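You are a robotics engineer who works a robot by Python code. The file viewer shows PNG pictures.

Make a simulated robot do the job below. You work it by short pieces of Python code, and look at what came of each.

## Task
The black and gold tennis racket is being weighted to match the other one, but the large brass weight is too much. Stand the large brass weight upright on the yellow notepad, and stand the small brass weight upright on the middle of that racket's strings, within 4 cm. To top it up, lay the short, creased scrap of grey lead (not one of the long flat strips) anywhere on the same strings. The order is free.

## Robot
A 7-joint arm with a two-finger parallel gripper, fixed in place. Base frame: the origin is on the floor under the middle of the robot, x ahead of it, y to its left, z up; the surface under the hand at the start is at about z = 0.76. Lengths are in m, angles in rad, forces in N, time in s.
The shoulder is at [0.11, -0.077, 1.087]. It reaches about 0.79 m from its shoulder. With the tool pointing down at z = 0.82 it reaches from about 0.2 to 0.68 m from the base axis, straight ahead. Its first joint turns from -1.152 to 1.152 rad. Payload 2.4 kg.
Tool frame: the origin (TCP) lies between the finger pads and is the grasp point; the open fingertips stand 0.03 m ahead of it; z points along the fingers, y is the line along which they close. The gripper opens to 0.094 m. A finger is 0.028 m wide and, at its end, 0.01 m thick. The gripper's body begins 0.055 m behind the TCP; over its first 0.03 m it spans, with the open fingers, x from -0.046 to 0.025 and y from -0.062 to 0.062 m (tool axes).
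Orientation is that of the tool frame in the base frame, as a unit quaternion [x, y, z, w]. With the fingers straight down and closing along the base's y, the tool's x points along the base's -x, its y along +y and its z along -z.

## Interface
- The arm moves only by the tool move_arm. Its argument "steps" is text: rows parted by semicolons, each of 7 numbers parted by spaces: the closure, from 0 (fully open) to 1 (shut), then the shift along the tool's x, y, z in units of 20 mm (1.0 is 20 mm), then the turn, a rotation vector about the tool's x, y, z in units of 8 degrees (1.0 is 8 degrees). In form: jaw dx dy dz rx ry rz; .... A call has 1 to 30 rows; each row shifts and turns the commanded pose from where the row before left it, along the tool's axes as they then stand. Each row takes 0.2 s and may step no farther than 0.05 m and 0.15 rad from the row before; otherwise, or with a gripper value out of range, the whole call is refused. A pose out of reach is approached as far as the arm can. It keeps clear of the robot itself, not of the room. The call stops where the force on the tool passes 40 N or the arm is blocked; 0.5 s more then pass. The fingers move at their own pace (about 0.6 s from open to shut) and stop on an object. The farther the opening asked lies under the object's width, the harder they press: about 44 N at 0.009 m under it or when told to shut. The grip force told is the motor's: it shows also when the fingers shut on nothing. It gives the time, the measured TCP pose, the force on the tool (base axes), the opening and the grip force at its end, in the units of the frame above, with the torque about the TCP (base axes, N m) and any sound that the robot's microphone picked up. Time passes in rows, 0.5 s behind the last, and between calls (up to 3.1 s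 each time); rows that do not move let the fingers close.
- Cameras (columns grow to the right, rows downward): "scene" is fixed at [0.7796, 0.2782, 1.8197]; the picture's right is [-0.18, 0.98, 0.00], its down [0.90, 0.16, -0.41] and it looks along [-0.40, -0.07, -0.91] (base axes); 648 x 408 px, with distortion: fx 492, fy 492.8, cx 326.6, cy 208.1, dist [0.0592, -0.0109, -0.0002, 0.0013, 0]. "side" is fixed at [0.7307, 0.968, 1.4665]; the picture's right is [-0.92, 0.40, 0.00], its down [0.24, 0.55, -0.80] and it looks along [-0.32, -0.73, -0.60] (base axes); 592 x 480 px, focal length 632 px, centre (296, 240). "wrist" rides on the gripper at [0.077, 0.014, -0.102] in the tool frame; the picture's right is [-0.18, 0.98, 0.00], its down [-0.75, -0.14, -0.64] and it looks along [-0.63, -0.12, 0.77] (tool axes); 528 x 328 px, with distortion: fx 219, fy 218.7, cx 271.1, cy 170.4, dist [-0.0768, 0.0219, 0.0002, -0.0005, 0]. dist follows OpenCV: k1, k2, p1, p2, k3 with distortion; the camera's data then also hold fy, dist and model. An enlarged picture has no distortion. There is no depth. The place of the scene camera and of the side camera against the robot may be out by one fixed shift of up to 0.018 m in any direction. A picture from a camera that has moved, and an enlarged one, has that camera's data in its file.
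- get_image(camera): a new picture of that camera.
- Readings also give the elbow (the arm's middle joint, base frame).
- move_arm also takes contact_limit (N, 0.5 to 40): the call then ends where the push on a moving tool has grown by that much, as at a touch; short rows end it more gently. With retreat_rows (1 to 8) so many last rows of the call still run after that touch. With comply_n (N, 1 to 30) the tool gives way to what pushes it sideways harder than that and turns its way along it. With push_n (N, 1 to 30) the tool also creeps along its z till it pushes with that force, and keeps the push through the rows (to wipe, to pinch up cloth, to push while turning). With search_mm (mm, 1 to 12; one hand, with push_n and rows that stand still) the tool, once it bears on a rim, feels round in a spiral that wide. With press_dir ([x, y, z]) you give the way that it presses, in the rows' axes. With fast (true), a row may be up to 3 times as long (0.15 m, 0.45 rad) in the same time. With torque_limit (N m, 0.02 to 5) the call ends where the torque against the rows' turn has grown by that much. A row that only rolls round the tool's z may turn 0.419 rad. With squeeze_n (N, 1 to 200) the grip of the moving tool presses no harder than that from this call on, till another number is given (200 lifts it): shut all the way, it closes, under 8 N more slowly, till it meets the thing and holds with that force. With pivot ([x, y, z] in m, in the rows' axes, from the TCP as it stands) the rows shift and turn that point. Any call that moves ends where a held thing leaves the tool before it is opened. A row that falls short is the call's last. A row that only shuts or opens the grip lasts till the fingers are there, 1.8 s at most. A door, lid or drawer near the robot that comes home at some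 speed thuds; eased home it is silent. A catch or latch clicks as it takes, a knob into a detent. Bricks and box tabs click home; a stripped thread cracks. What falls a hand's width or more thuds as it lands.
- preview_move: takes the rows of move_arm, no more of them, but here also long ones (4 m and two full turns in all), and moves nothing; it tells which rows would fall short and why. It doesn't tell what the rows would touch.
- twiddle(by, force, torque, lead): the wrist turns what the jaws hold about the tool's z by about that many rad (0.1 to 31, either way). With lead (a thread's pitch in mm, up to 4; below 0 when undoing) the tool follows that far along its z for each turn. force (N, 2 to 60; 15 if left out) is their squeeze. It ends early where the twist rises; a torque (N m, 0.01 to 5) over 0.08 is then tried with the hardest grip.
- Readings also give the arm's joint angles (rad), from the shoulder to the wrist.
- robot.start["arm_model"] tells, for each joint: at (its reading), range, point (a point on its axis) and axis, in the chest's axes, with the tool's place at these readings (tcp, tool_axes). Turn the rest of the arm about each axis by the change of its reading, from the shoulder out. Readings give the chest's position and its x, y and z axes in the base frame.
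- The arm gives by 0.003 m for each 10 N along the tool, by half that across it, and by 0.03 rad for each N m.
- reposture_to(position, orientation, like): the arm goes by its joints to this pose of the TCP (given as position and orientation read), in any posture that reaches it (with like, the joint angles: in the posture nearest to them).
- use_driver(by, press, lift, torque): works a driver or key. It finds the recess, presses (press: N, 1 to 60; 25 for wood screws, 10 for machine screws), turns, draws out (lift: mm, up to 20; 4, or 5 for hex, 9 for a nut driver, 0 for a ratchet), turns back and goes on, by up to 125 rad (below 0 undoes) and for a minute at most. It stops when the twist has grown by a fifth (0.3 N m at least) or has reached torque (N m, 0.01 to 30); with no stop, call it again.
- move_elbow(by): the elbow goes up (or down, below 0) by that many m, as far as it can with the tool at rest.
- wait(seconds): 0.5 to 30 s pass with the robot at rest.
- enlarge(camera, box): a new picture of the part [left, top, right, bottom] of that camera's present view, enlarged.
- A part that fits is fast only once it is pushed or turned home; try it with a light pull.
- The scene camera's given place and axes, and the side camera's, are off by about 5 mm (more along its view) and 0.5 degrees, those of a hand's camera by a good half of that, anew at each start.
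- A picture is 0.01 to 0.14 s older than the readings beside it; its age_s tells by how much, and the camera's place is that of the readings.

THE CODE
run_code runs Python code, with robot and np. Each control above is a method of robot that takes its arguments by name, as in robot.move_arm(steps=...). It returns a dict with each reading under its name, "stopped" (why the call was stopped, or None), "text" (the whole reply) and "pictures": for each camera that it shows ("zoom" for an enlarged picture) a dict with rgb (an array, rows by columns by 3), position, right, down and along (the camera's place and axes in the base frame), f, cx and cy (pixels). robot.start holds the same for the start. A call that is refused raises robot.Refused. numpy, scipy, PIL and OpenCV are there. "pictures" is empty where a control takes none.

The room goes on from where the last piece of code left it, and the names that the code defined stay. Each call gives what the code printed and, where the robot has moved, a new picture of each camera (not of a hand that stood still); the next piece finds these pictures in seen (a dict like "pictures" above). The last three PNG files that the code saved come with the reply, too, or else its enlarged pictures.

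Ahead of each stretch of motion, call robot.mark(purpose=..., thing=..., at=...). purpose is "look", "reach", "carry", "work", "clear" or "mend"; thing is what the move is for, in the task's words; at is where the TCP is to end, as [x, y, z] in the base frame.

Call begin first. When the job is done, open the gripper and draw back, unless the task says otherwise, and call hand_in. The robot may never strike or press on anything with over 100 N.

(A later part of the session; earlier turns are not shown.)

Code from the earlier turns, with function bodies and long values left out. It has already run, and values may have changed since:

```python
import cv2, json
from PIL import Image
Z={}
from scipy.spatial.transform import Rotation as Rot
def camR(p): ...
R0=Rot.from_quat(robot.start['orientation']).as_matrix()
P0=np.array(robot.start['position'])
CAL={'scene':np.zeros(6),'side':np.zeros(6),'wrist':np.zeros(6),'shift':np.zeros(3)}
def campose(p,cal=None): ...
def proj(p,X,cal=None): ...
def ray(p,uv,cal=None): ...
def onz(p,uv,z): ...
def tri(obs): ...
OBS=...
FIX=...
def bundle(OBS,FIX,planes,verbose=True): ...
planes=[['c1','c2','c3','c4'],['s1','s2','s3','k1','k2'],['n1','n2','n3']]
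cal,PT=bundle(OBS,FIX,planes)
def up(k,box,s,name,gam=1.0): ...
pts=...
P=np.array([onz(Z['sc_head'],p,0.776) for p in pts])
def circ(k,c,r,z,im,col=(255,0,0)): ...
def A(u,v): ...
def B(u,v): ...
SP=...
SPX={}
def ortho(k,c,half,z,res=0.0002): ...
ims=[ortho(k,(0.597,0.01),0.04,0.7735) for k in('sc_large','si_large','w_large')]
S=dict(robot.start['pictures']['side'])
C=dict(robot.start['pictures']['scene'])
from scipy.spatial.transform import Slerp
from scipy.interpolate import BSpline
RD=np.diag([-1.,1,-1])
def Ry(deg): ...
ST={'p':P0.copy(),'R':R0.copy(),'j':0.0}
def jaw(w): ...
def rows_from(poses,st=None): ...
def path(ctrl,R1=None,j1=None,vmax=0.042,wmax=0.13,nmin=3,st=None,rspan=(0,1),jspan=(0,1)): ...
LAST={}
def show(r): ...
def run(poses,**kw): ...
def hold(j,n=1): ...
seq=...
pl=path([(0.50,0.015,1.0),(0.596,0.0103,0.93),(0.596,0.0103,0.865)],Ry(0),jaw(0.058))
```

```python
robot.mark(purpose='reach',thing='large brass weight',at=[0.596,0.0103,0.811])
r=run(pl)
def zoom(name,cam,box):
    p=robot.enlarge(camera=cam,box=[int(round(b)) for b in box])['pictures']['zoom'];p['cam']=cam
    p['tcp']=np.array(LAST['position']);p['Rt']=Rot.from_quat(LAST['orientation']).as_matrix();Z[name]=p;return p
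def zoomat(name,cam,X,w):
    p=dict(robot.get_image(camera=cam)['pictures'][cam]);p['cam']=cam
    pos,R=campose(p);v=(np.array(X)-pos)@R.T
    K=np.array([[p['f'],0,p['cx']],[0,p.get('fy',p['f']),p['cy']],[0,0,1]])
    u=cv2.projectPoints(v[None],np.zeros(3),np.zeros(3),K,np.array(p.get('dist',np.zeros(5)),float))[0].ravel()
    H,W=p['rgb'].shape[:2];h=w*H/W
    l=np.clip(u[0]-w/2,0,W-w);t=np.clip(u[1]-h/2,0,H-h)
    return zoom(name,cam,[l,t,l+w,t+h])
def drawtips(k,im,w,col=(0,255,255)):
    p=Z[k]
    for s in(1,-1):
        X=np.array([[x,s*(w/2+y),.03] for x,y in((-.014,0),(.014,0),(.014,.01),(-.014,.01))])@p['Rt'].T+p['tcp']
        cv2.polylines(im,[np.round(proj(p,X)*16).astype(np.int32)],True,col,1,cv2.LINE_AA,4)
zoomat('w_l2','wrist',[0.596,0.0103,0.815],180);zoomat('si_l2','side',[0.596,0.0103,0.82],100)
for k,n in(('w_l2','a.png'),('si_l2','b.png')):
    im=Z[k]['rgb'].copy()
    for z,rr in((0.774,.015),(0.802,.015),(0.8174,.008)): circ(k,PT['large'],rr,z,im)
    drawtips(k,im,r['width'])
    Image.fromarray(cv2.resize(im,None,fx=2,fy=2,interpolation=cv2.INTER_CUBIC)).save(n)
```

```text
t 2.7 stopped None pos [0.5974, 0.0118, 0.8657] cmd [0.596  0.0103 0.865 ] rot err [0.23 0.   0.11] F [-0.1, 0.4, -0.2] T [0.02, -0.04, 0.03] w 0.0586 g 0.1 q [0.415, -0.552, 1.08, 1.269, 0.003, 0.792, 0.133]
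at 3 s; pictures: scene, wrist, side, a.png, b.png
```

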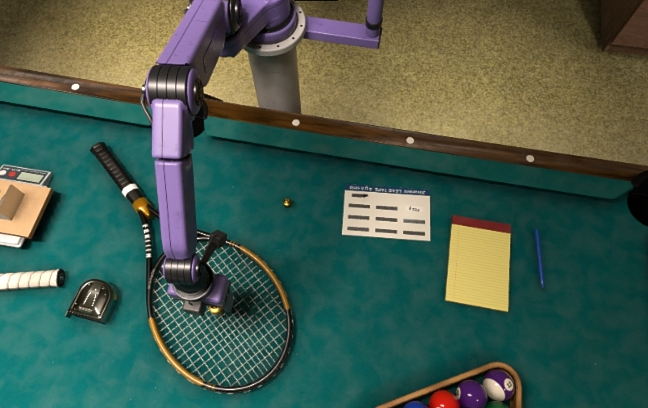

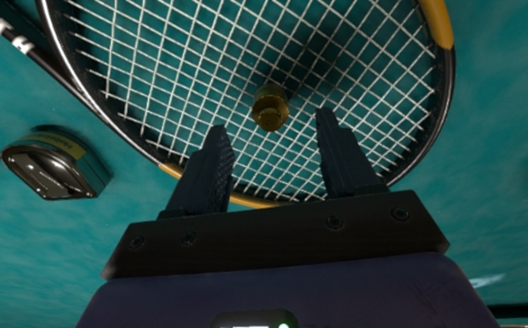

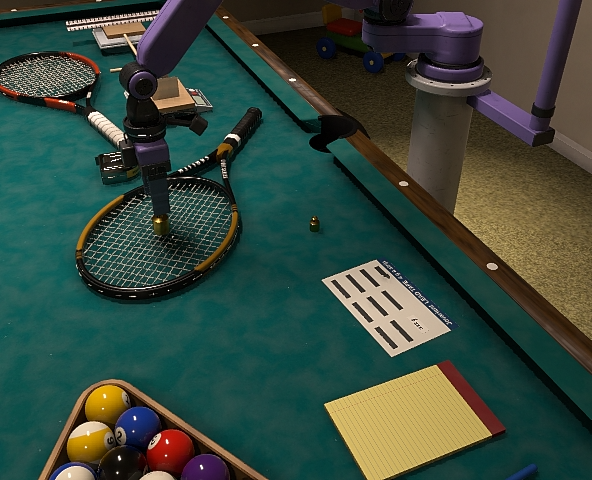

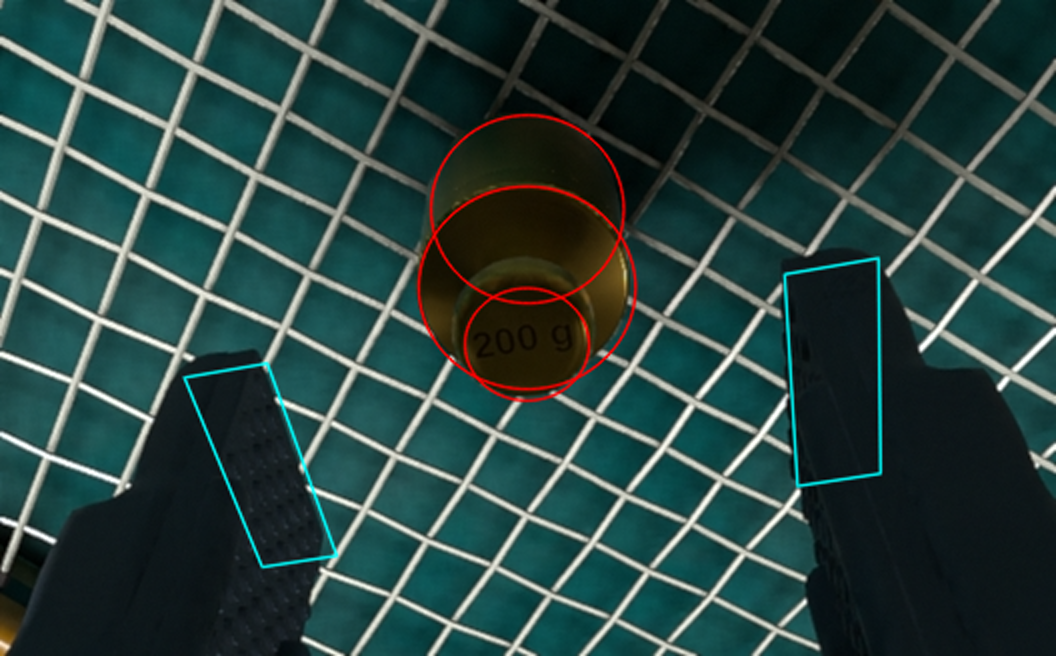

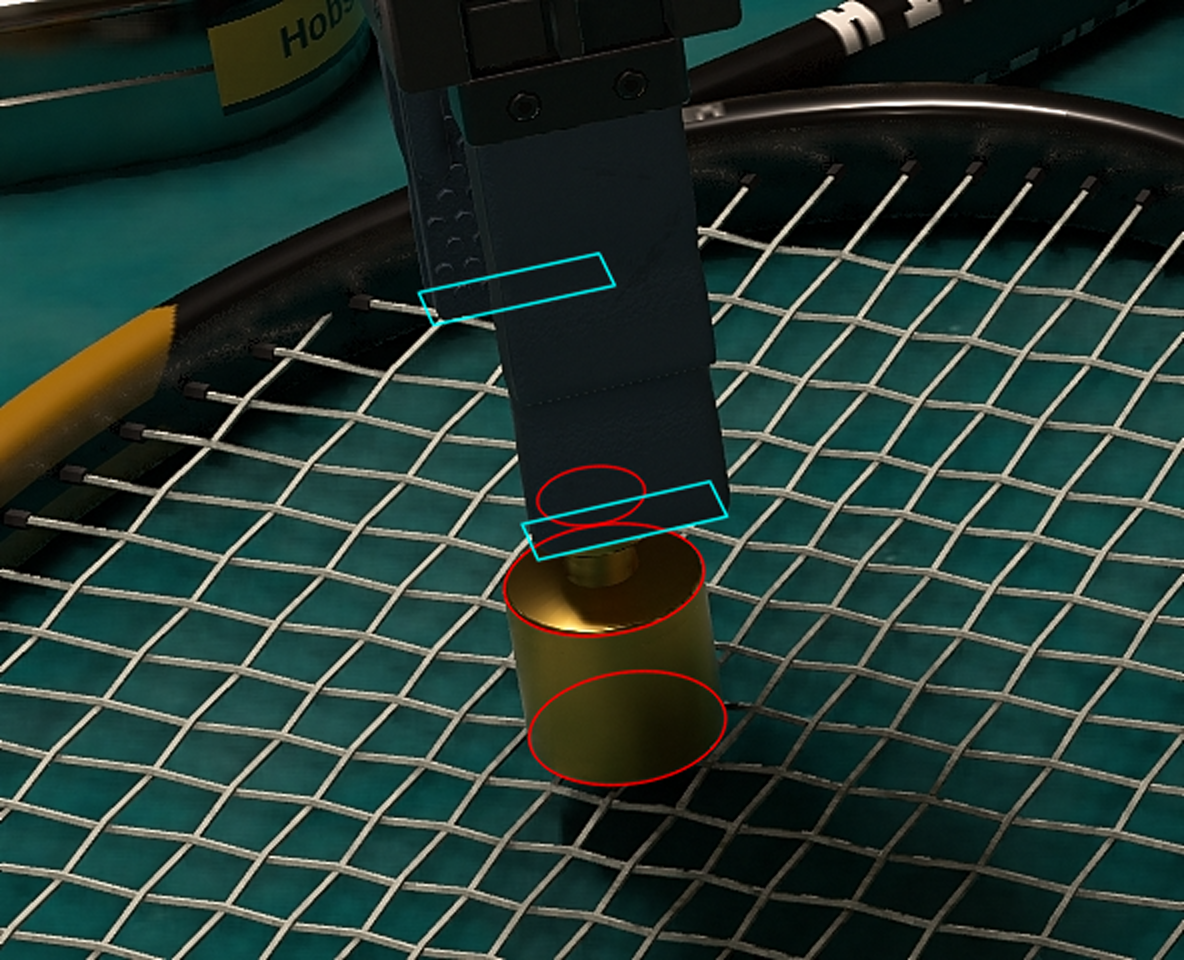

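```python
def sync(a=0.7,b=0.5):
    ST['p']=ST['p']+a*(np.array(LAST['position'])-ST['p'])
    R=Rot.from_quat(LAST['orientation']).as_matrix()
    ST['R']=Rot.from_rotvec(b*Rot.from_matrix(R@ST['R'].T).as_rotvec()).as_matrix()@ST['R']
sync()
pl=path([(0.596,0.0099,0.811)],Ry(0),jaw(0.05),vmax=0.018)
pl+= [(pl[-1][0],pl[-1][1],1.0)]
r=run(pl,squeeze_n=25)
print(r['text'])
```

```text
t 5.5 stopped None pos [0.5952, 0.0082, 0.8114] cmd [0.596  0.0099 0.811 ] rot err [0.11 0.11 0.11] F [1.4, 1.2, -0.1] T [-0.02, -0.01, -0.03] w 0.0294 g 26.1 q [0.443, -0.579, 1.222, 1.201, 0.003, 0.721, 0.133]
clock: 5.5
position: [0.5952, 0.0082, 0.8114]
orientation: [-0.001, 1.0, 0.001, -0.001]
wrist_force: [1.4, 1.2, -0.1]
wrist_torque: [-0.02, -0.01, -0.03]
width: 0.0294
gripper_force: 26.1
joint angles: [0.443, -0.579, 1.222, 1.201, 0.003, 0.721, 0.133]
elbow: [0.4, -0.0185, 1.1979]
joints allow a turn about the tool's z of: [2.967, -3.142]
chest position: [0.0012, -0.0, 1.12]
chest axes: [[1.0, 0.0, 0.0], [0.0, 1.0, 0.0], [0.0, 0.0, 1.0]]
at 5 s; pictures: scene, wrist, side
```

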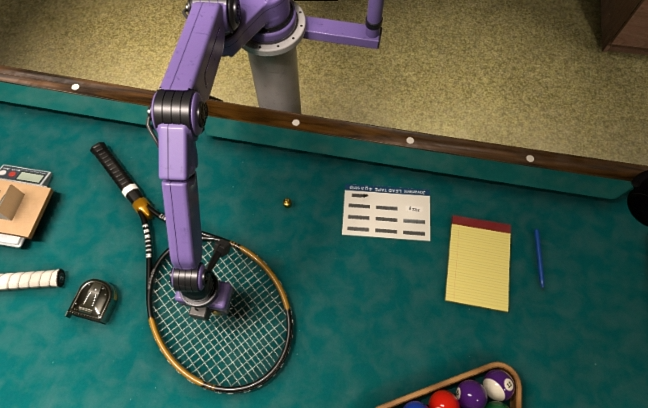

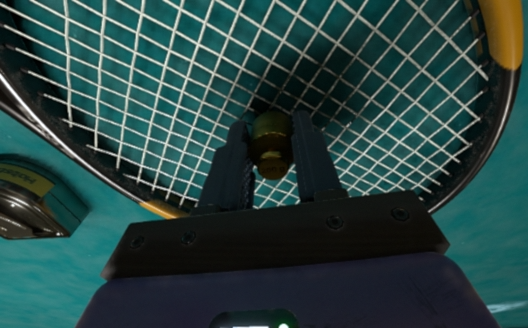

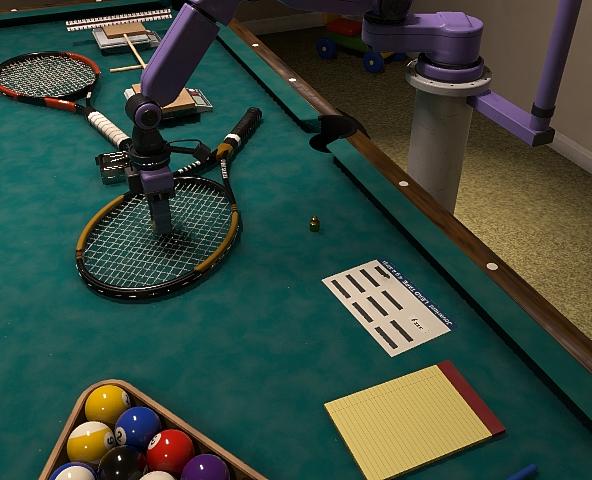

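```python
sync(0.45,0.3)
robot.mark(purpose='carry',thing='large brass weight',at=[0.40,0.545,0.8035])
p=ST['p']
pl=path([(p[0],p[1],0.895),(0.53,0.29,0.91),(0.40,0.545,0.895),(0.40,0.545,0.812)],Ry(55),1.0,rspan=(0.08,0.92))
print(len(pl),robot.preview_move(steps=rows_from(pl))['text'])
r=run(pl)
if not r['stopped']:
    p=ST['p'].copy()
    r=run([(p-[0,0,d],ST['R'],1.0) for d in (0.003,0.0055,0.007,0.008,0.009,0.010,0.011)],contact_limit=2.0)
zoomat('si_l3','side',[0.40,0.545,0.785],100);zoomat('w_l3','wrist',[0.40,0.545,0.785],160)
```

```text
21 every row is in reach
t 8.6 stopped stopped in row 13: the held thing left the tool; the commanded pose is now the measured one pos [0.486, 0.3705, 0.9046] cmd [0.4   0.545 0.812] rot err [ -0.31  -0.16 -18.28] F [-0.2, 0.1, -0.3] T [0.0, 0.01, 0.02] w 0.0095 g 0.0 q [-0.031, -0.775, 1.091, 1.072, -0.005, 0.981, 0.168]
clock: 8.6
position: [0.486, 0.3705, 0.9046]
orientation: [-0.315, 0.949, -0.003, 0.0]
wrist_force: [-0.2, 0.1, -0.3]
wrist_torque: [0.0, 0.01, 0.02]
width: 0.0095
gripper_force: 0.0
joint angles: [-0.031, -0.775, 1.091, 1.072, -0.005, 0.981, 0.168]
elbow: [0.3216, 0.1995, 1.2322]
joints allow a turn about the tool's z of: [2.793, -3.142]
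chest position: [0.0012, -0.0, 1.12]
chest axes: [[1.0, 0.0001, 0.0], [-0.0001, 1.0, 0.0], [0.0, 0.0, 1.0]]
heard: thud
stopped in row 13: the held thing left the tool; the commanded pose is now the measured one
at 9 s; pictures: scene, wrist, side, 034_zoom.png, 036_zoom.png
```

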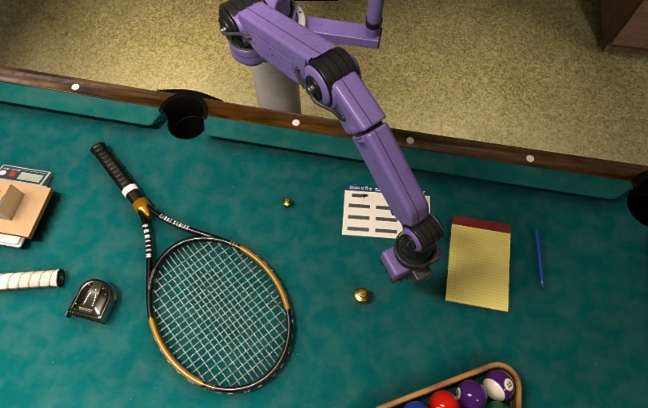

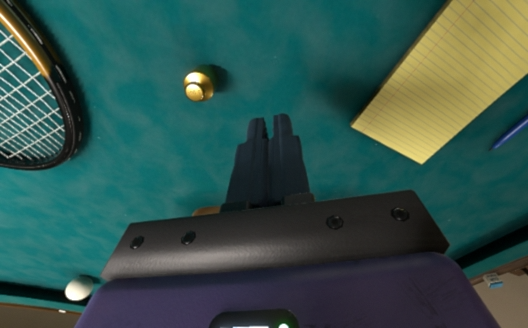

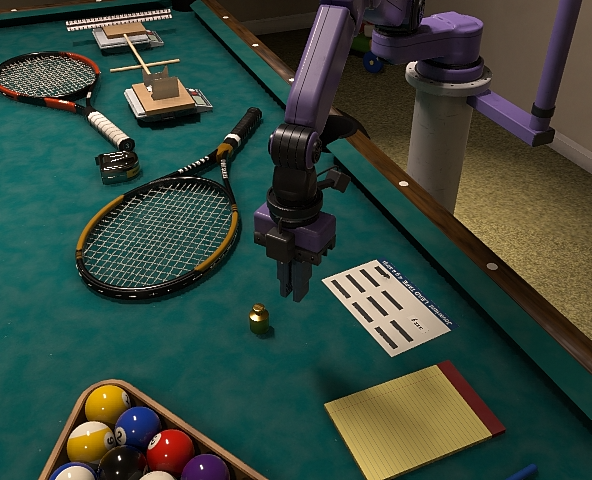

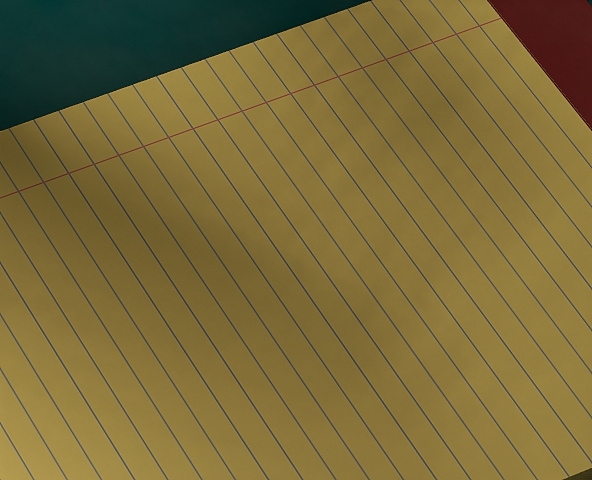

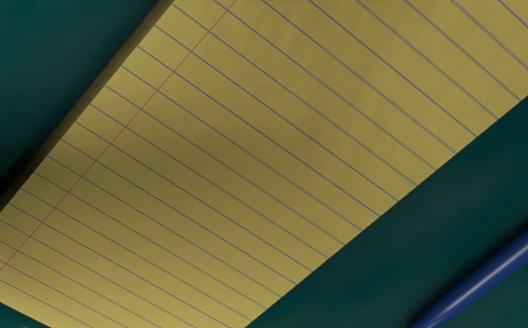

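```python
ST.update(p=np.array(r['position']),R=Rot.from_quat(r['orientation']).as_matrix(),j=jaw(r['width']))
def run(poses,**kw):
    r=robot.move_arm(steps=rows_from(poses),**kw)
    ST.update(p=poses[-1][0].copy(),R=poses[-1][1].copy(),j=poses[-1][2])
    show(r)
    if 'heard' in r['text']: print([l for l in r['text'].split('\n') if 'heard' in l])
    if r['stopped']:
        ST.update(p=np.array(r['position']),R=Rot.from_quat(r['orientation']).as_matrix())
    LAST.clear();LAST.update(r);return r
X,e=tri([('S0',(259,308)),('C0',(362,293))]);print(X,e)
zoomat('si_l4','side',X-[0,0,.015],60);zoomat('sc_l4','scene',X,54);zoomat('w_l4','wrist',X,70)
```

```text
[0.51583571 0.30221567 0.80048755] [np.float64(0.9), np.float64(0.9)]
at 9 s; pictures: 039_zoom.png, 041_zoom.png, 043_zoom.png
```

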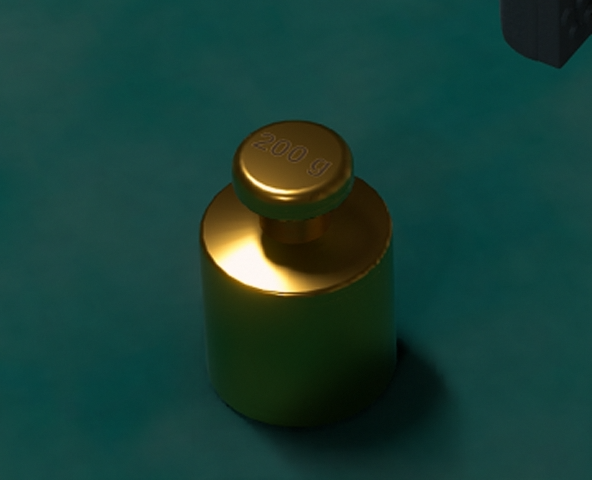

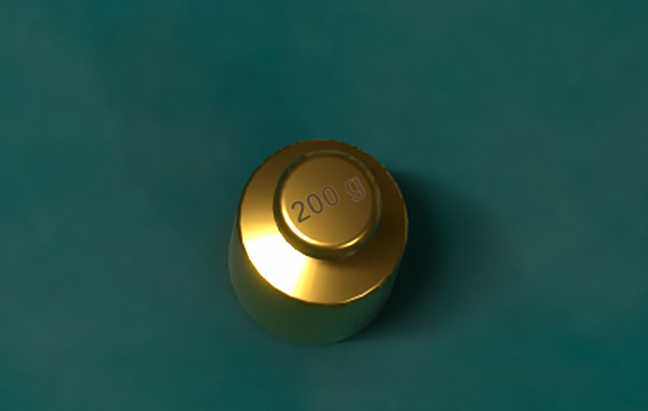

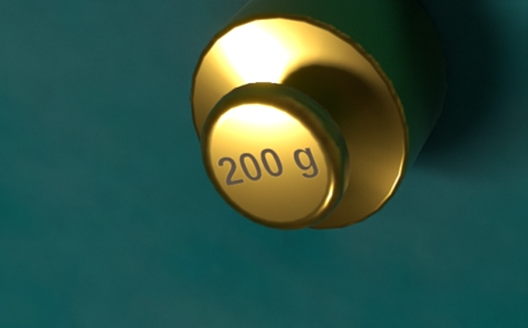

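```python
OBS['large2']=[('si_l4',(293,155)),('sc_l4',(327,199)),('w_l4',(268,165))]
OBS['large'].append(('w_l2',(261.5,170)))
print(tri(OBS['large2']))
cal,PT=bundle(OBS,FIX,planes); CAL.update(cal)
```

```text
(array([0.51513654, 0.30217445, 0.80255733]), [np.float64(0.5), np.float64(0.3), np.float64(0.6)])
cost 5.75548775688744 63
scene [-1.  -1.   2.2 -0.1  0.1  1.9]
side [-2.   2.6 -1.7 -0.6 -0.8  1.7]
wrist [-0.1 -0.4  2.3 -1.8  1.9  3.8]
shift [  8.3  -0.9 -10.1]
small [0.3287 0.1002 0.7864] [0.7 0.7 1.1]
large [0.5958 0.0099 0.8163] [0.9 0.8 1. ]
c1 [0.3787 0.2373 0.759 ] [0.9 0.9 1.2]
c2 [0.3581 0.4362 0.7591] [1.1 1.  1.3]
c3 [0.2662 0.2255 0.7589] [0.9 0.8 1.2]
c4 [0.2455 0.4243 0.7592] [1.2 1.1 1.3]
s1 [0.3574 0.2464 0.7597] [0.9 0.9 1.2]
s2 [0.3523 0.2959 0.7597] [0.9 0.9 1.2]
s3 [0.3456 0.3593 0.7597] [0.9 0.9 1.2]
n1 [0.489  0.4799 0.7656] [1.2 1.2 1.6]
n2 [0.31   0.4797 0.7655] [1.3 1.2 1.6]
n3 [0.3103 0.6093 0.7655] [1.4 1.3 1.6]
k1 [0.2719 0.2432 0.7597] [0.9 0.8 1.2]
k2 [0.281  0.2441 0.7596] [0.9 0.8 1.2]
large2 [0.5149 0.3021 0.8022] [0.9 0.8 1.1]
at 9 s; pictures: none, as the robot has not moved
```

```python
robot.mark(purpose='mend',thing='large brass weight',at=[0.5149,0.3021,0.793])
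pl=path([(0.5149,0.3021,0.895),(0.5149,0.3021,0.85),(0.5149,0.3021,0.793)],Ry(38),jaw(0.056),vmax=0.022)
pl=[(a,b,jaw(0.056)) for a,b,c in pl]
print([a.round(3) for a,b,c in pl])
pl+=[(pl[-1][0],pl[-1][1],1.0)]
r=run(pl,squeeze_n=200)
zoomat('si_l5','side',[0.5149,0.3021,0.785],80);zoomat('w_l5','wrist',[0.5149,0.3021,0.785],130)
```

```text
[array([0.488, 0.365, 0.904]), array([0.494, 0.352, 0.902]), array([0.502, 0.334, 0.897]), array([0.509, 0.316, 0.89 ]), array([0.515, 0.302, 0.875]), array([0.515, 0.302, 0.854]), array([0.515, 0.302, 0.833]), array([0.515, 0.302, 0.813]), array([0.515, 0.302, 0.798]), array([0.515, 0.302, 0.793])]
t 12.1 stopped None pos [0.515, 0.301, 0.7936] cmd [0.5149 0.3021 0.793 ] rot err [ 0.11  0.04 -0.3 ] F [0.0, -0.6, -0.2] T [0.02, -0.02, 0.01] w 0.0292 g 43.8 q [0.044, -0.723, 1.302, 1.098, 0.002, 0.74, 0.017]
at 12 s; pictures: scene, wrist, side, 046_zoom.png, 048_zoom.png
```

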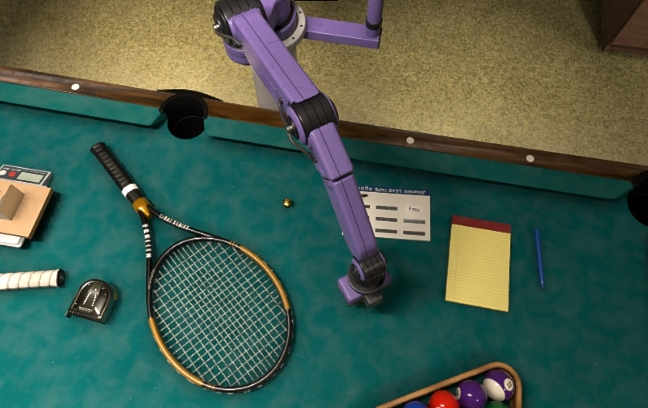

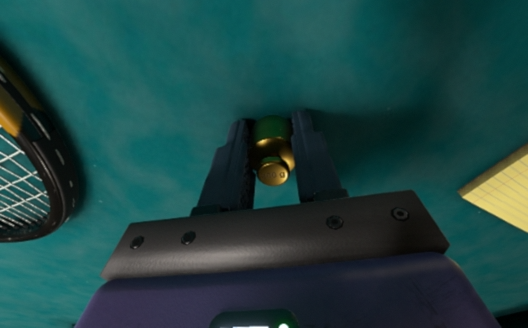

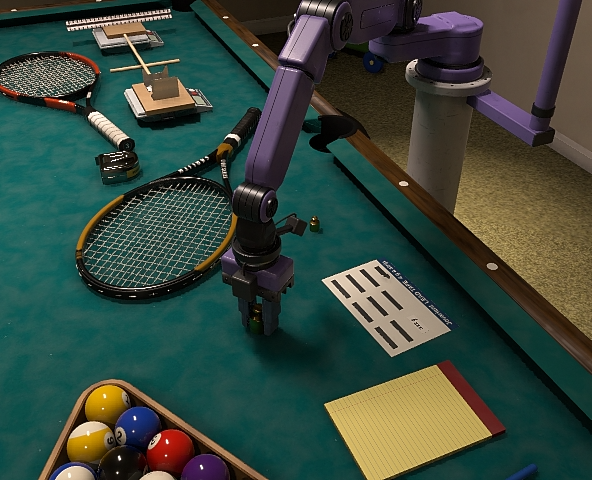

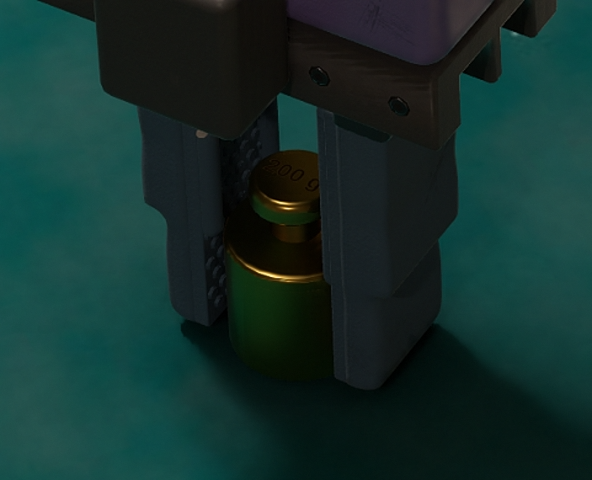

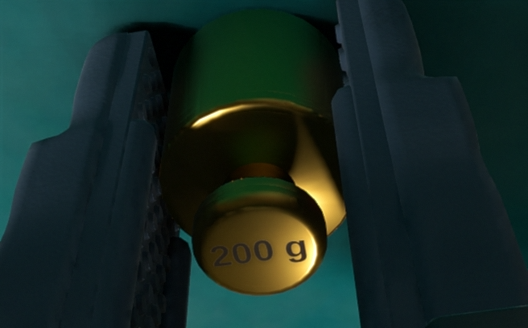

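```python
sync(0.4,0.3)
robot.mark(purpose='carry',thing='large brass weight',at=[0.405,0.543,0.7995])
p=ST['p']
pl=path([(p[0],p[1],0.838),(0.46,0.42,0.842),(0.405,0.543,0.842),(0.405,0.543,0.805)],Ry(58),1.0,vmax=0.032,rspan=(0.08,0.92))
print(len(pl),robot.preview_move(steps=rows_from(pl))['text'])
r=run(pl)
if not r['stopped']:
    p=ST['p'].copy()
    r=run([(p-[0,0,d],ST['R'],1.0) for d in (0.002,0.0035,0.0048,0.0058,0.0066)],contact_limit=2.5)
zoomat('si_l3','side',[0.405,0.543,0.785],100);zoomat('w_l3','wrist',[0.405,0.543,0.785],160)
```

```text
13 every row is in reach
t 15.2 stopped None pos [0.4056, 0.5435, 0.8067] cmd [0.405 0.543 0.805] rot err [0.   0.   0.15] F [-0.3, -0.3, -1.6] T [-0.02, -0.01, -0.02] w 0.0292 g 43.8 q [-0.7, -0.286, 1.616, 0.34, 0.0, 1.185, -0.028]
t 16.7 stopped stopped in row 5: the force on the tool changed by as much as was asked; the commanded pose now lies on the row's line, as far along as the tool got pos [0.4063, 0.5433, 0.8012] cmd [0.405  0.543  0.7984] rot err [0.   0.   0.15] F [0.1, -0.5, -1.5] T [-0.03, 0.0, -0.03] w 0.0292 g 43.8 q [-0.703, -0.283, 1.625, 0.34, 0.0, 1.176, -0.028]
at 17 s; pictures: scene, wrist, side, 054_zoom.png, 056_zoom.png
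```

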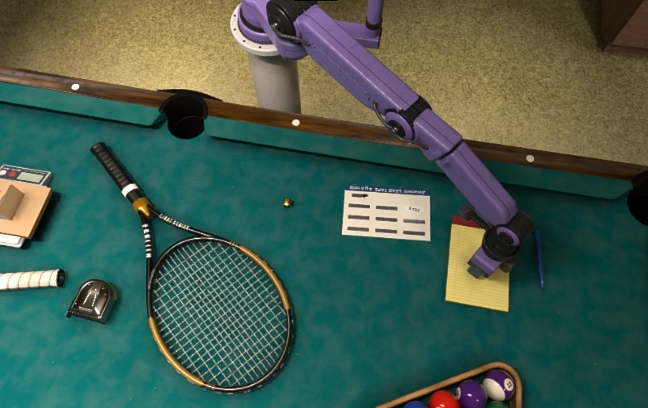

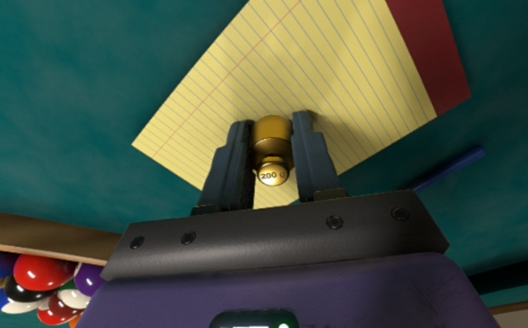

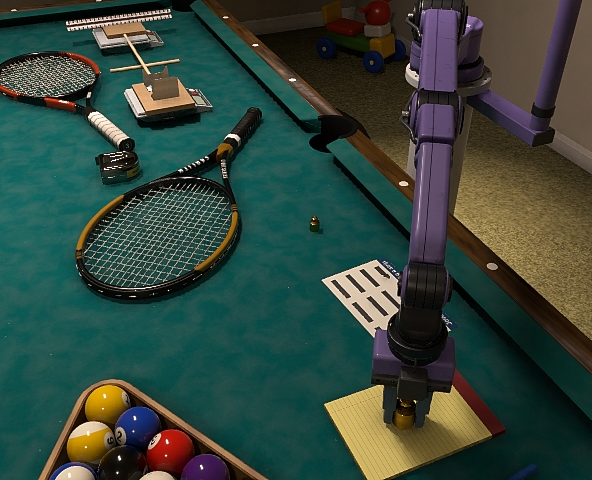

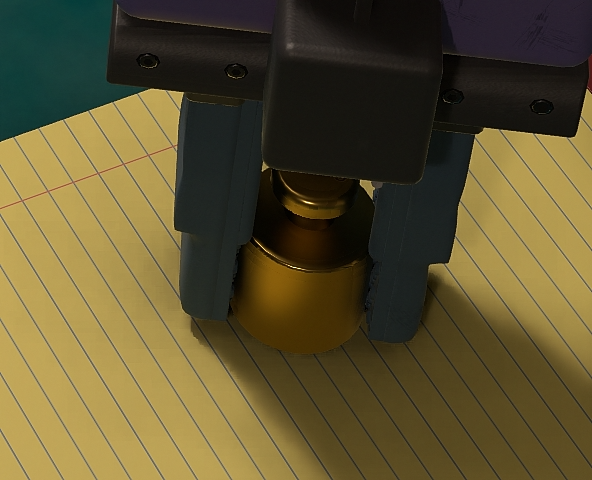

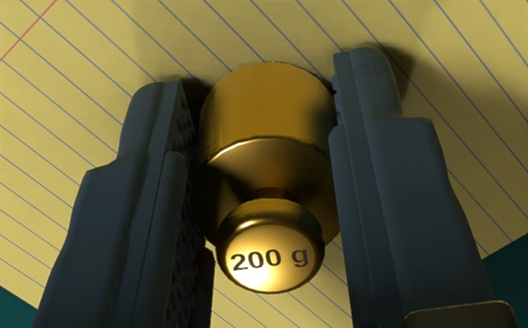

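```python
for k,o in SP.items(): SPX[k]=tri(o)[0]
print({k:v.round(4) for k,v in SPX.items()})
d=SPX['f0']-SPX['k2'];yawS=np.degrees(np.arctan2(d[1],d[0]));print('yaw',yawS)
yawS=95.8;ax=np.array([np.cos(np.radians(yawS)),np.sin(np.radians(yawS)),0])
G=(SPX['k1']+SPX['k2'])/2+0.0235*ax;print(G)
p=ST['p'].copy()
robot.mark(purpose='clear',thing='large brass weight',at=[p[0],p[1],0.862])
pl=hold(jaw(0.055))+[(a,b,jaw(0.055)) for a,b,c in path([(p[0],p[1],0.862)],vmax=0.025)]
r=run(pl)
if not r['stopped']:
    robot.mark(purpose='reach',thing='short, creased scrap of grey lead',at=[G[0],G[1],0.790])
    pl=path([(0.36,0.46,0.88),(G[0],G[1],0.87),(G[0],G[1],0.812)],Ry(yawS),jaw(0.022),rspan=(0,0.9),jspan=(0.2,0.8))
    print(len(pl),robot.preview_move(steps=rows_from(pl))['text'])
    r=run(pl)
zoomat('w_s1','wrist',G+[0,0,0.008],110);zoomat('si_s1','side',G+[0,0,0.015],70);zoomat('sc_l6','scene',[0.405,0.543,0.785],100)
```

```text
{'k1': array([0.272 , 0.2431, 0.7599]), 'k2': array([0.281 , 0.2441, 0.7597]), 'f0': array([0.2789, 0.2658, 0.7601]), 'p1': array([0.2778, 0.2697, 0.7626]), 'p1b': array([0.2693, 0.2709, 0.7626]), 'v': array([0.2779, 0.2729, 0.7603]), 'p2': array([0.2765, 0.2769, 0.7631]), 'p2b': array([0.2692, 0.2777, 0.7631]), 't1': array([0.2737, 0.2812, 0.7615]), 't2': array([0.2714, 0.2815, 0.7614])}
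yaw 95.5531796280666
[0.27410856 0.26696013 0.75978073]
t 18.5 stopped None pos [0.4042, 0.5436, 0.8622] cmd [0.4063 0.5433 0.862 ] rot err [ 0.  0. -0.] F [-0.3, -0.3, 0.1] T [-0.01, -0.05, 0.0] w 0.055 g 0.1 q [-0.59, -0.421, 1.442, 0.494, 0.0, 1.208, -0.003]
11 every row is in reach
t 21.2 stopped None pos [0.2742, 0.2658, 0.8115] cmd [0.2741 0.267  0.812 ] rot err [ 0.08 -0.08  0.28] F [0.2, 0.5, 0.4] T [-0.01, -0.02, 0.0] w 0.022 g 0.1 q [0.318, -1.445, 0.96, 1.955, -0.003, 0.225, -0.543]
at 21 s; pictures: scene, wrist, side, 062_zoom.png, 064_zoom.png, 066_zoom.png
```

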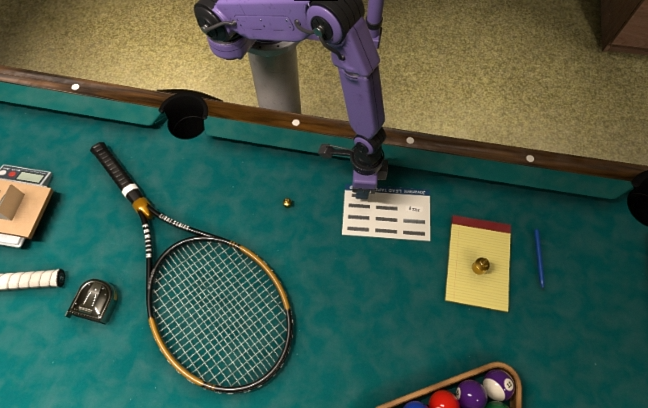

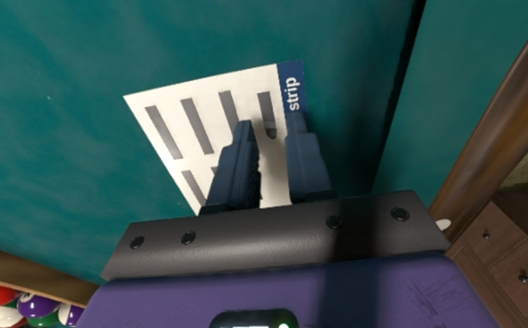

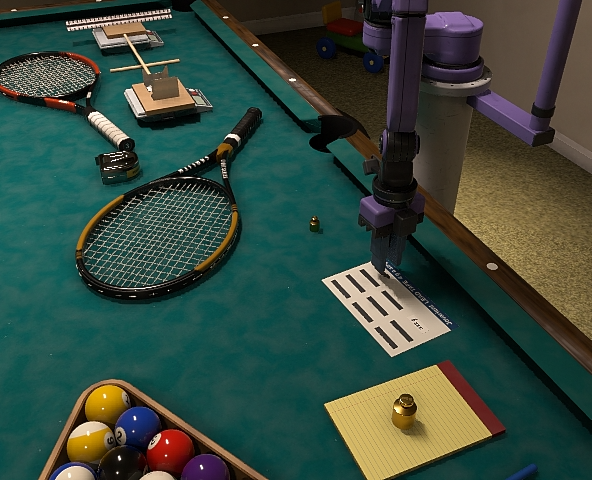

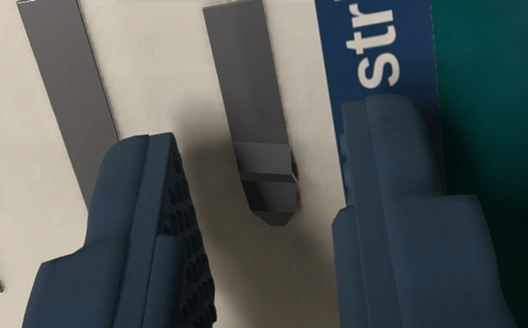

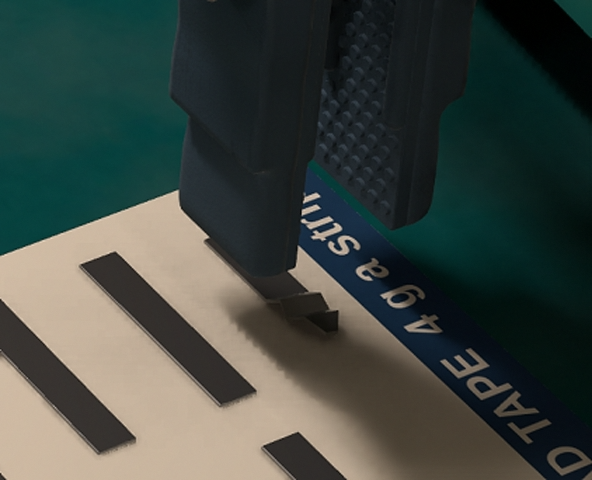

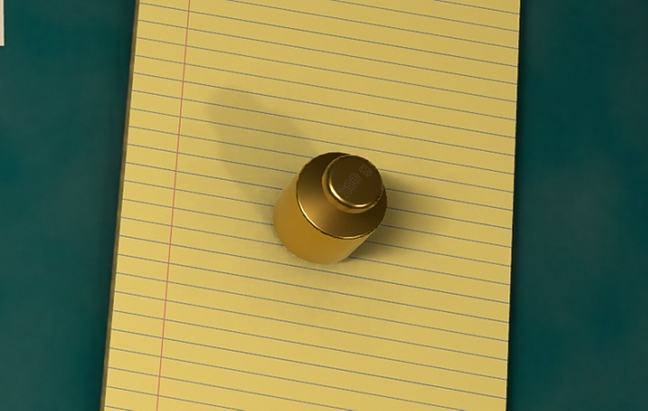

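```python
for k,n in(('w_s1','a.png'),('si_s1','b.png')):
    im=Z[k]['rgb'].copy()
    X=np.array([SPX[q] for q in('k1','k2','f0','p1','v','p2','t1','t2','p2b','p1b')])
    cv2.polylines(im,[np.round(proj(Z[k],X)*16).astype(np.int32)],True,(255,0,0),1,cv2.LINE_AA,4)
    drawtips(k,im,r['width'])
    Image.fromarray(cv2.resize(im,None,fx=2,fy=2,interpolation=cv2.INTER_CUBIC)).save(n)
p=Z['w_s1']
for n,uv,z in(('k2',(203,8),.7597),('k1',(261,-2),.7597),('f0',(233,142),.76),('f0b',(290,145),.76),('p1',(239,173),.7626),('p1b',(296,176),.7626)):
    X=onz(p,uv,z);print(n,X.round(4),(p['Rt'].T@(X-p['tcp'])*1000).round(1))
```

```text
k2 [0.2818 0.2444 0.7597] [22.1 -5.2 51.8]
k1 [0.2731 0.2436 0.7597] [22.   3.6 51.8]
f0 [0.2795 0.2664 0.76  ] [ 0.  -5.3 51.5]
f0b [0.2703 0.2676 0.76  ] [-2.1  3.7 51.5]
p1 [0.2789 0.2706 0.7626] [-4.3 -5.1 48.9]
p1b [0.2697 0.2719 0.7626] [-6.5  3.9 48.9]
at 21 s; pictures: a.png, b.png
```

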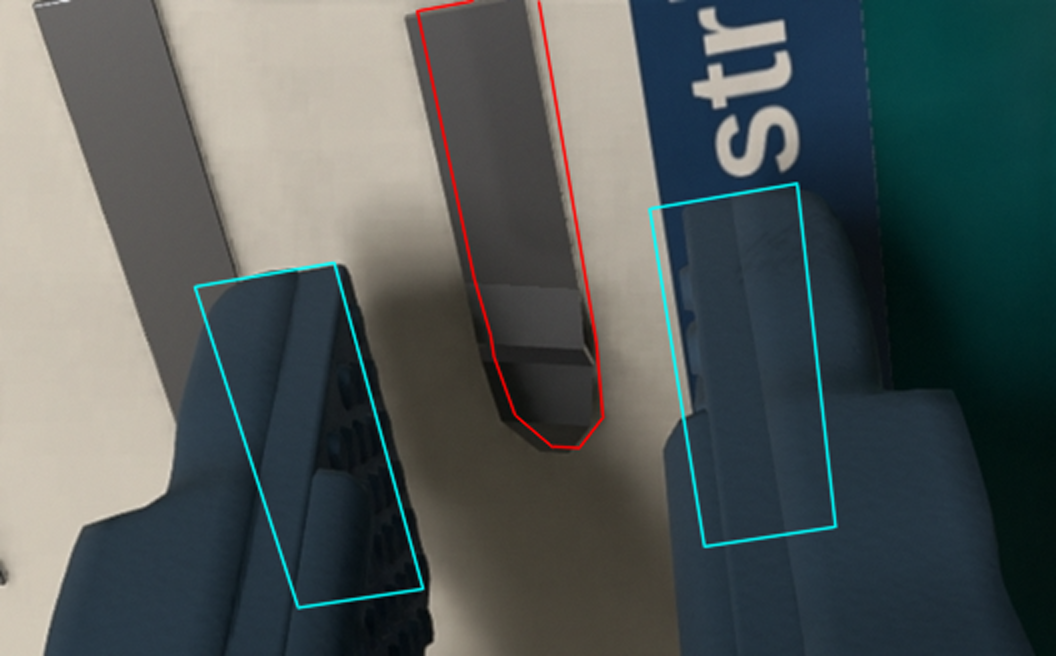

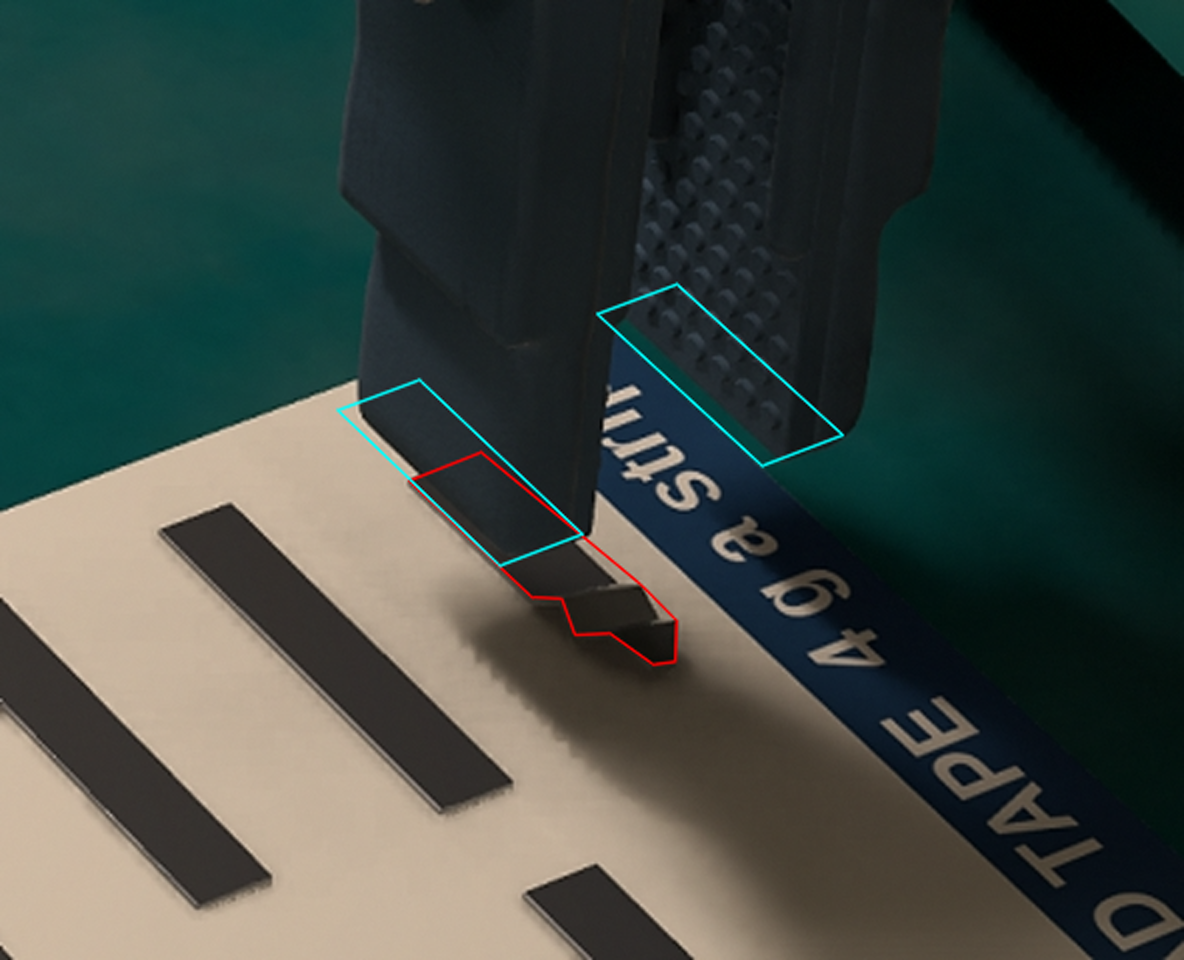

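```python
p=ST['p']+ST['R']@np.array([0,-0.0017,0])
pl=[(np.array([*(ST['p'][:2]+a*(p[:2]-ST['p'][:2])),z]),ST['R'],jaw(0.022)) for a,z in((.3,0.8075),(.7,0.8026),(1,0.7978),(1,0.794),(1,0.792),(1,0.791),(1,0.7903),(1,0.7897),(1,0.7891),(1,0.7885),(1,0.7879),(1,0.7873))]
r=run(pl,contact_limit=2.0)
zoomat('w_s2','wrist',G+[0,0,0.002],120);zoomat('si_s2','side',G+[0,0,0.005],60);zoomat('sc_s2','scene',G,60)
```

```text
t 23.1 stopped stopped in row 7: the force on the tool changed by as much as was asked; the commanded pose now lies on the row's line, as far along as the tool got pos [0.2743, 0.2662, 0.7905] cmd [0.2758 0.2671 0.7873] rot err [ 0.08 -0.08  0.28] F [0.4, 0.4, 1.2] T [0.0, 0.03, -0.01] w 0.022 g 0.2 q [0.307, -1.433, 1.03, 1.922, -0.003, 0.188, -0.545]
at 23 s; pictures: scene, wrist, side, 070_zoom.png, 072_zoom.png, 074_zoom.png
```

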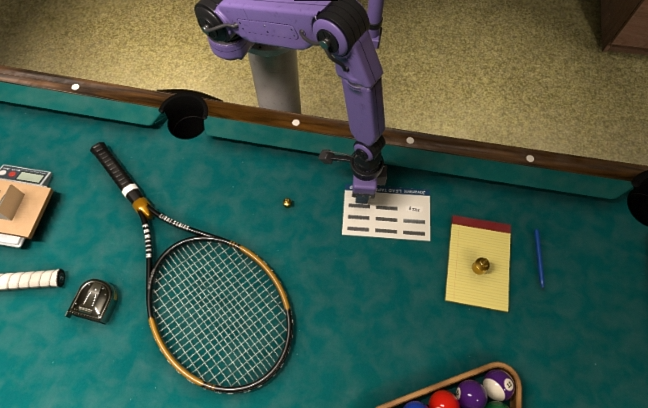

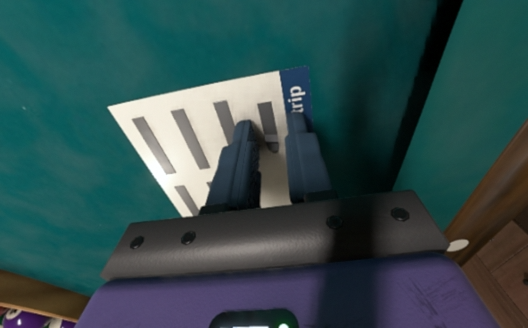

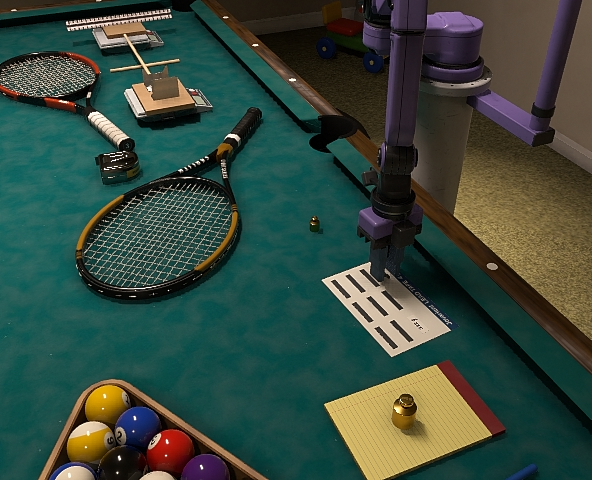

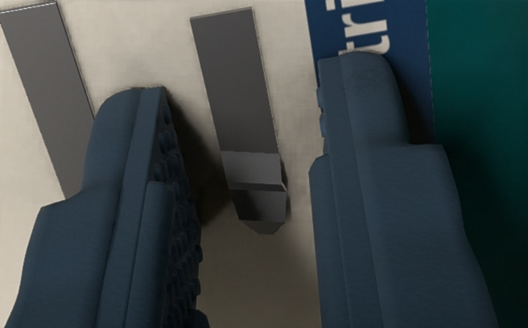

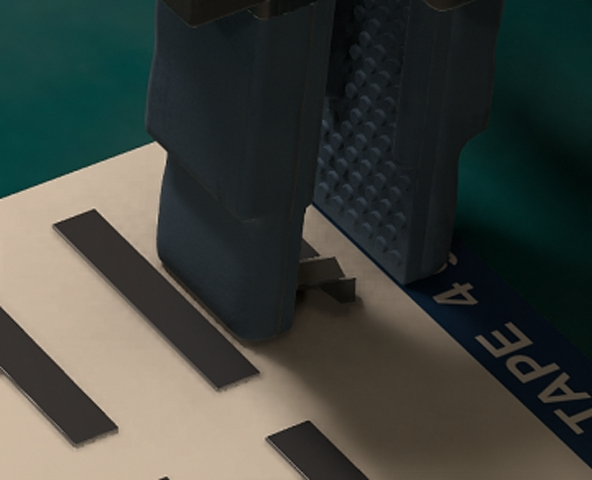

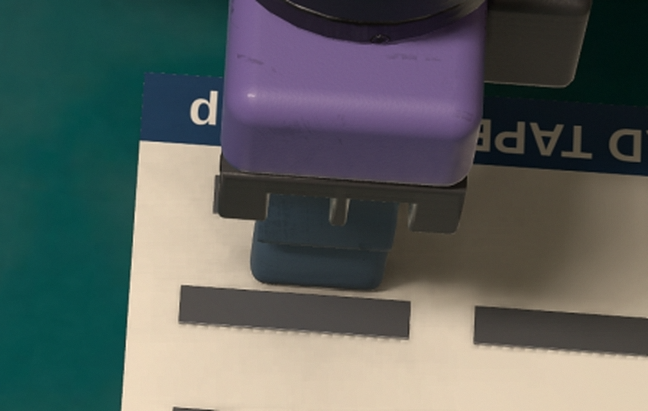

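```python
r=run(hold(1.0),squeeze_n=16)
zoomat('w_s3','wrist',G+[0,0,0.002],120);zoomat('si_s3','side',G+[0,0,0.005],60)
```

```text
t 24.7 stopped None pos [0.2743, 0.2662, 0.7906] cmd [0.2743 0.2662 0.7905] rot err [0. 0. 0.] F [-0.4, -0.7, -0.2] T [-0.05, -0.03, 0.0] w 0.0084 g 19.2 q [0.307, -1.433, 1.03, 1.922, -0.003, 0.188, -0.546]
at 25 s; pictures: scene, wrist, side, 078_zoom.png, 080_zoom.png
```

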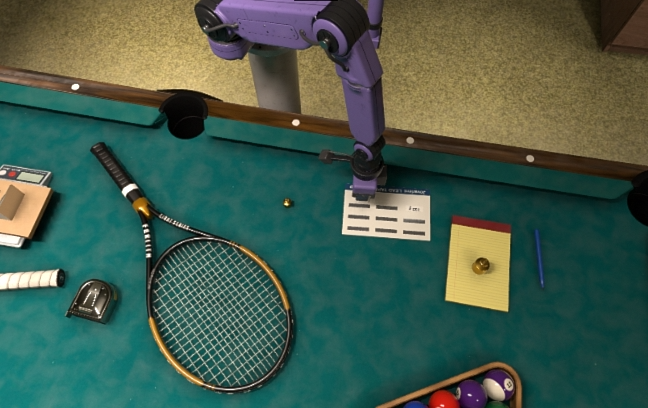

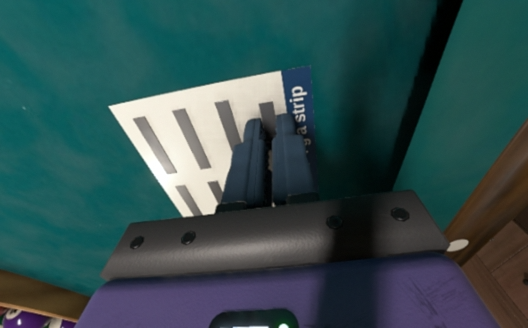

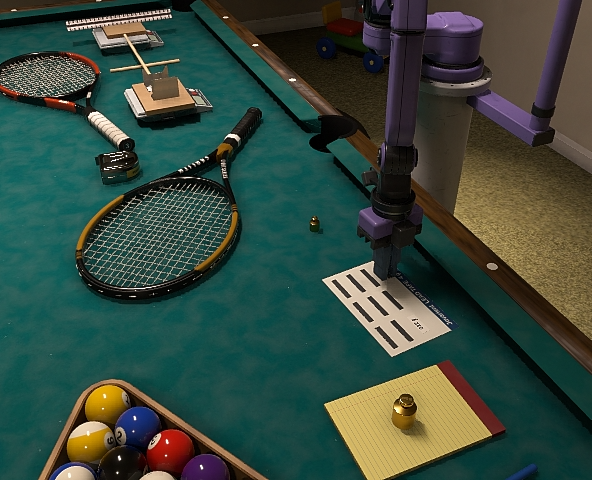

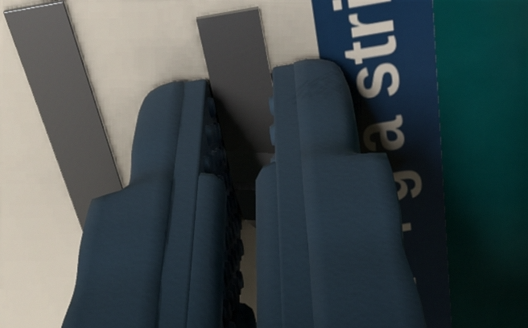

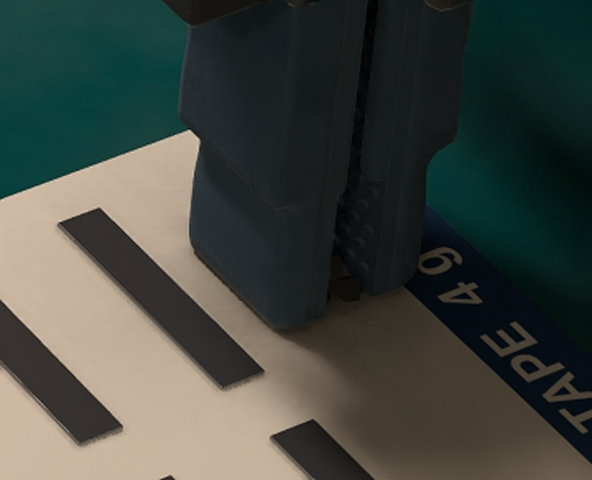

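```python
TS=np.array([0.585,0.082,0.8045])
robot.mark(purpose='carry',thing='short, creased scrap of grey lead',at=TS.tolist())
p=ST['p'].copy()
r=run(path([(p[0],p[1],0.818)],vmax=0.016))
zoomat('w_s4','wrist',ST['p']-[0,0,0.03],120);zoomat('si_s4','side',ST['p']-[0,0,0.035],70)
```

```text
t 25.7 stopped None pos [0.2743, 0.2674, 0.8186] cmd [0.2743 0.2662 0.818 ] rot err [ 0.  0. -0.] F [-0.4, 0.3, -0.3] T [0.0, -0.03, -0.03] w 0.0084 g 18.7 q [0.309, -1.435, 0.937, 1.963, -0.003, 0.239, -0.546]
at 26 s; pictures: scene, wrist, side, 084_zoom.png, 086_zoom.png
```

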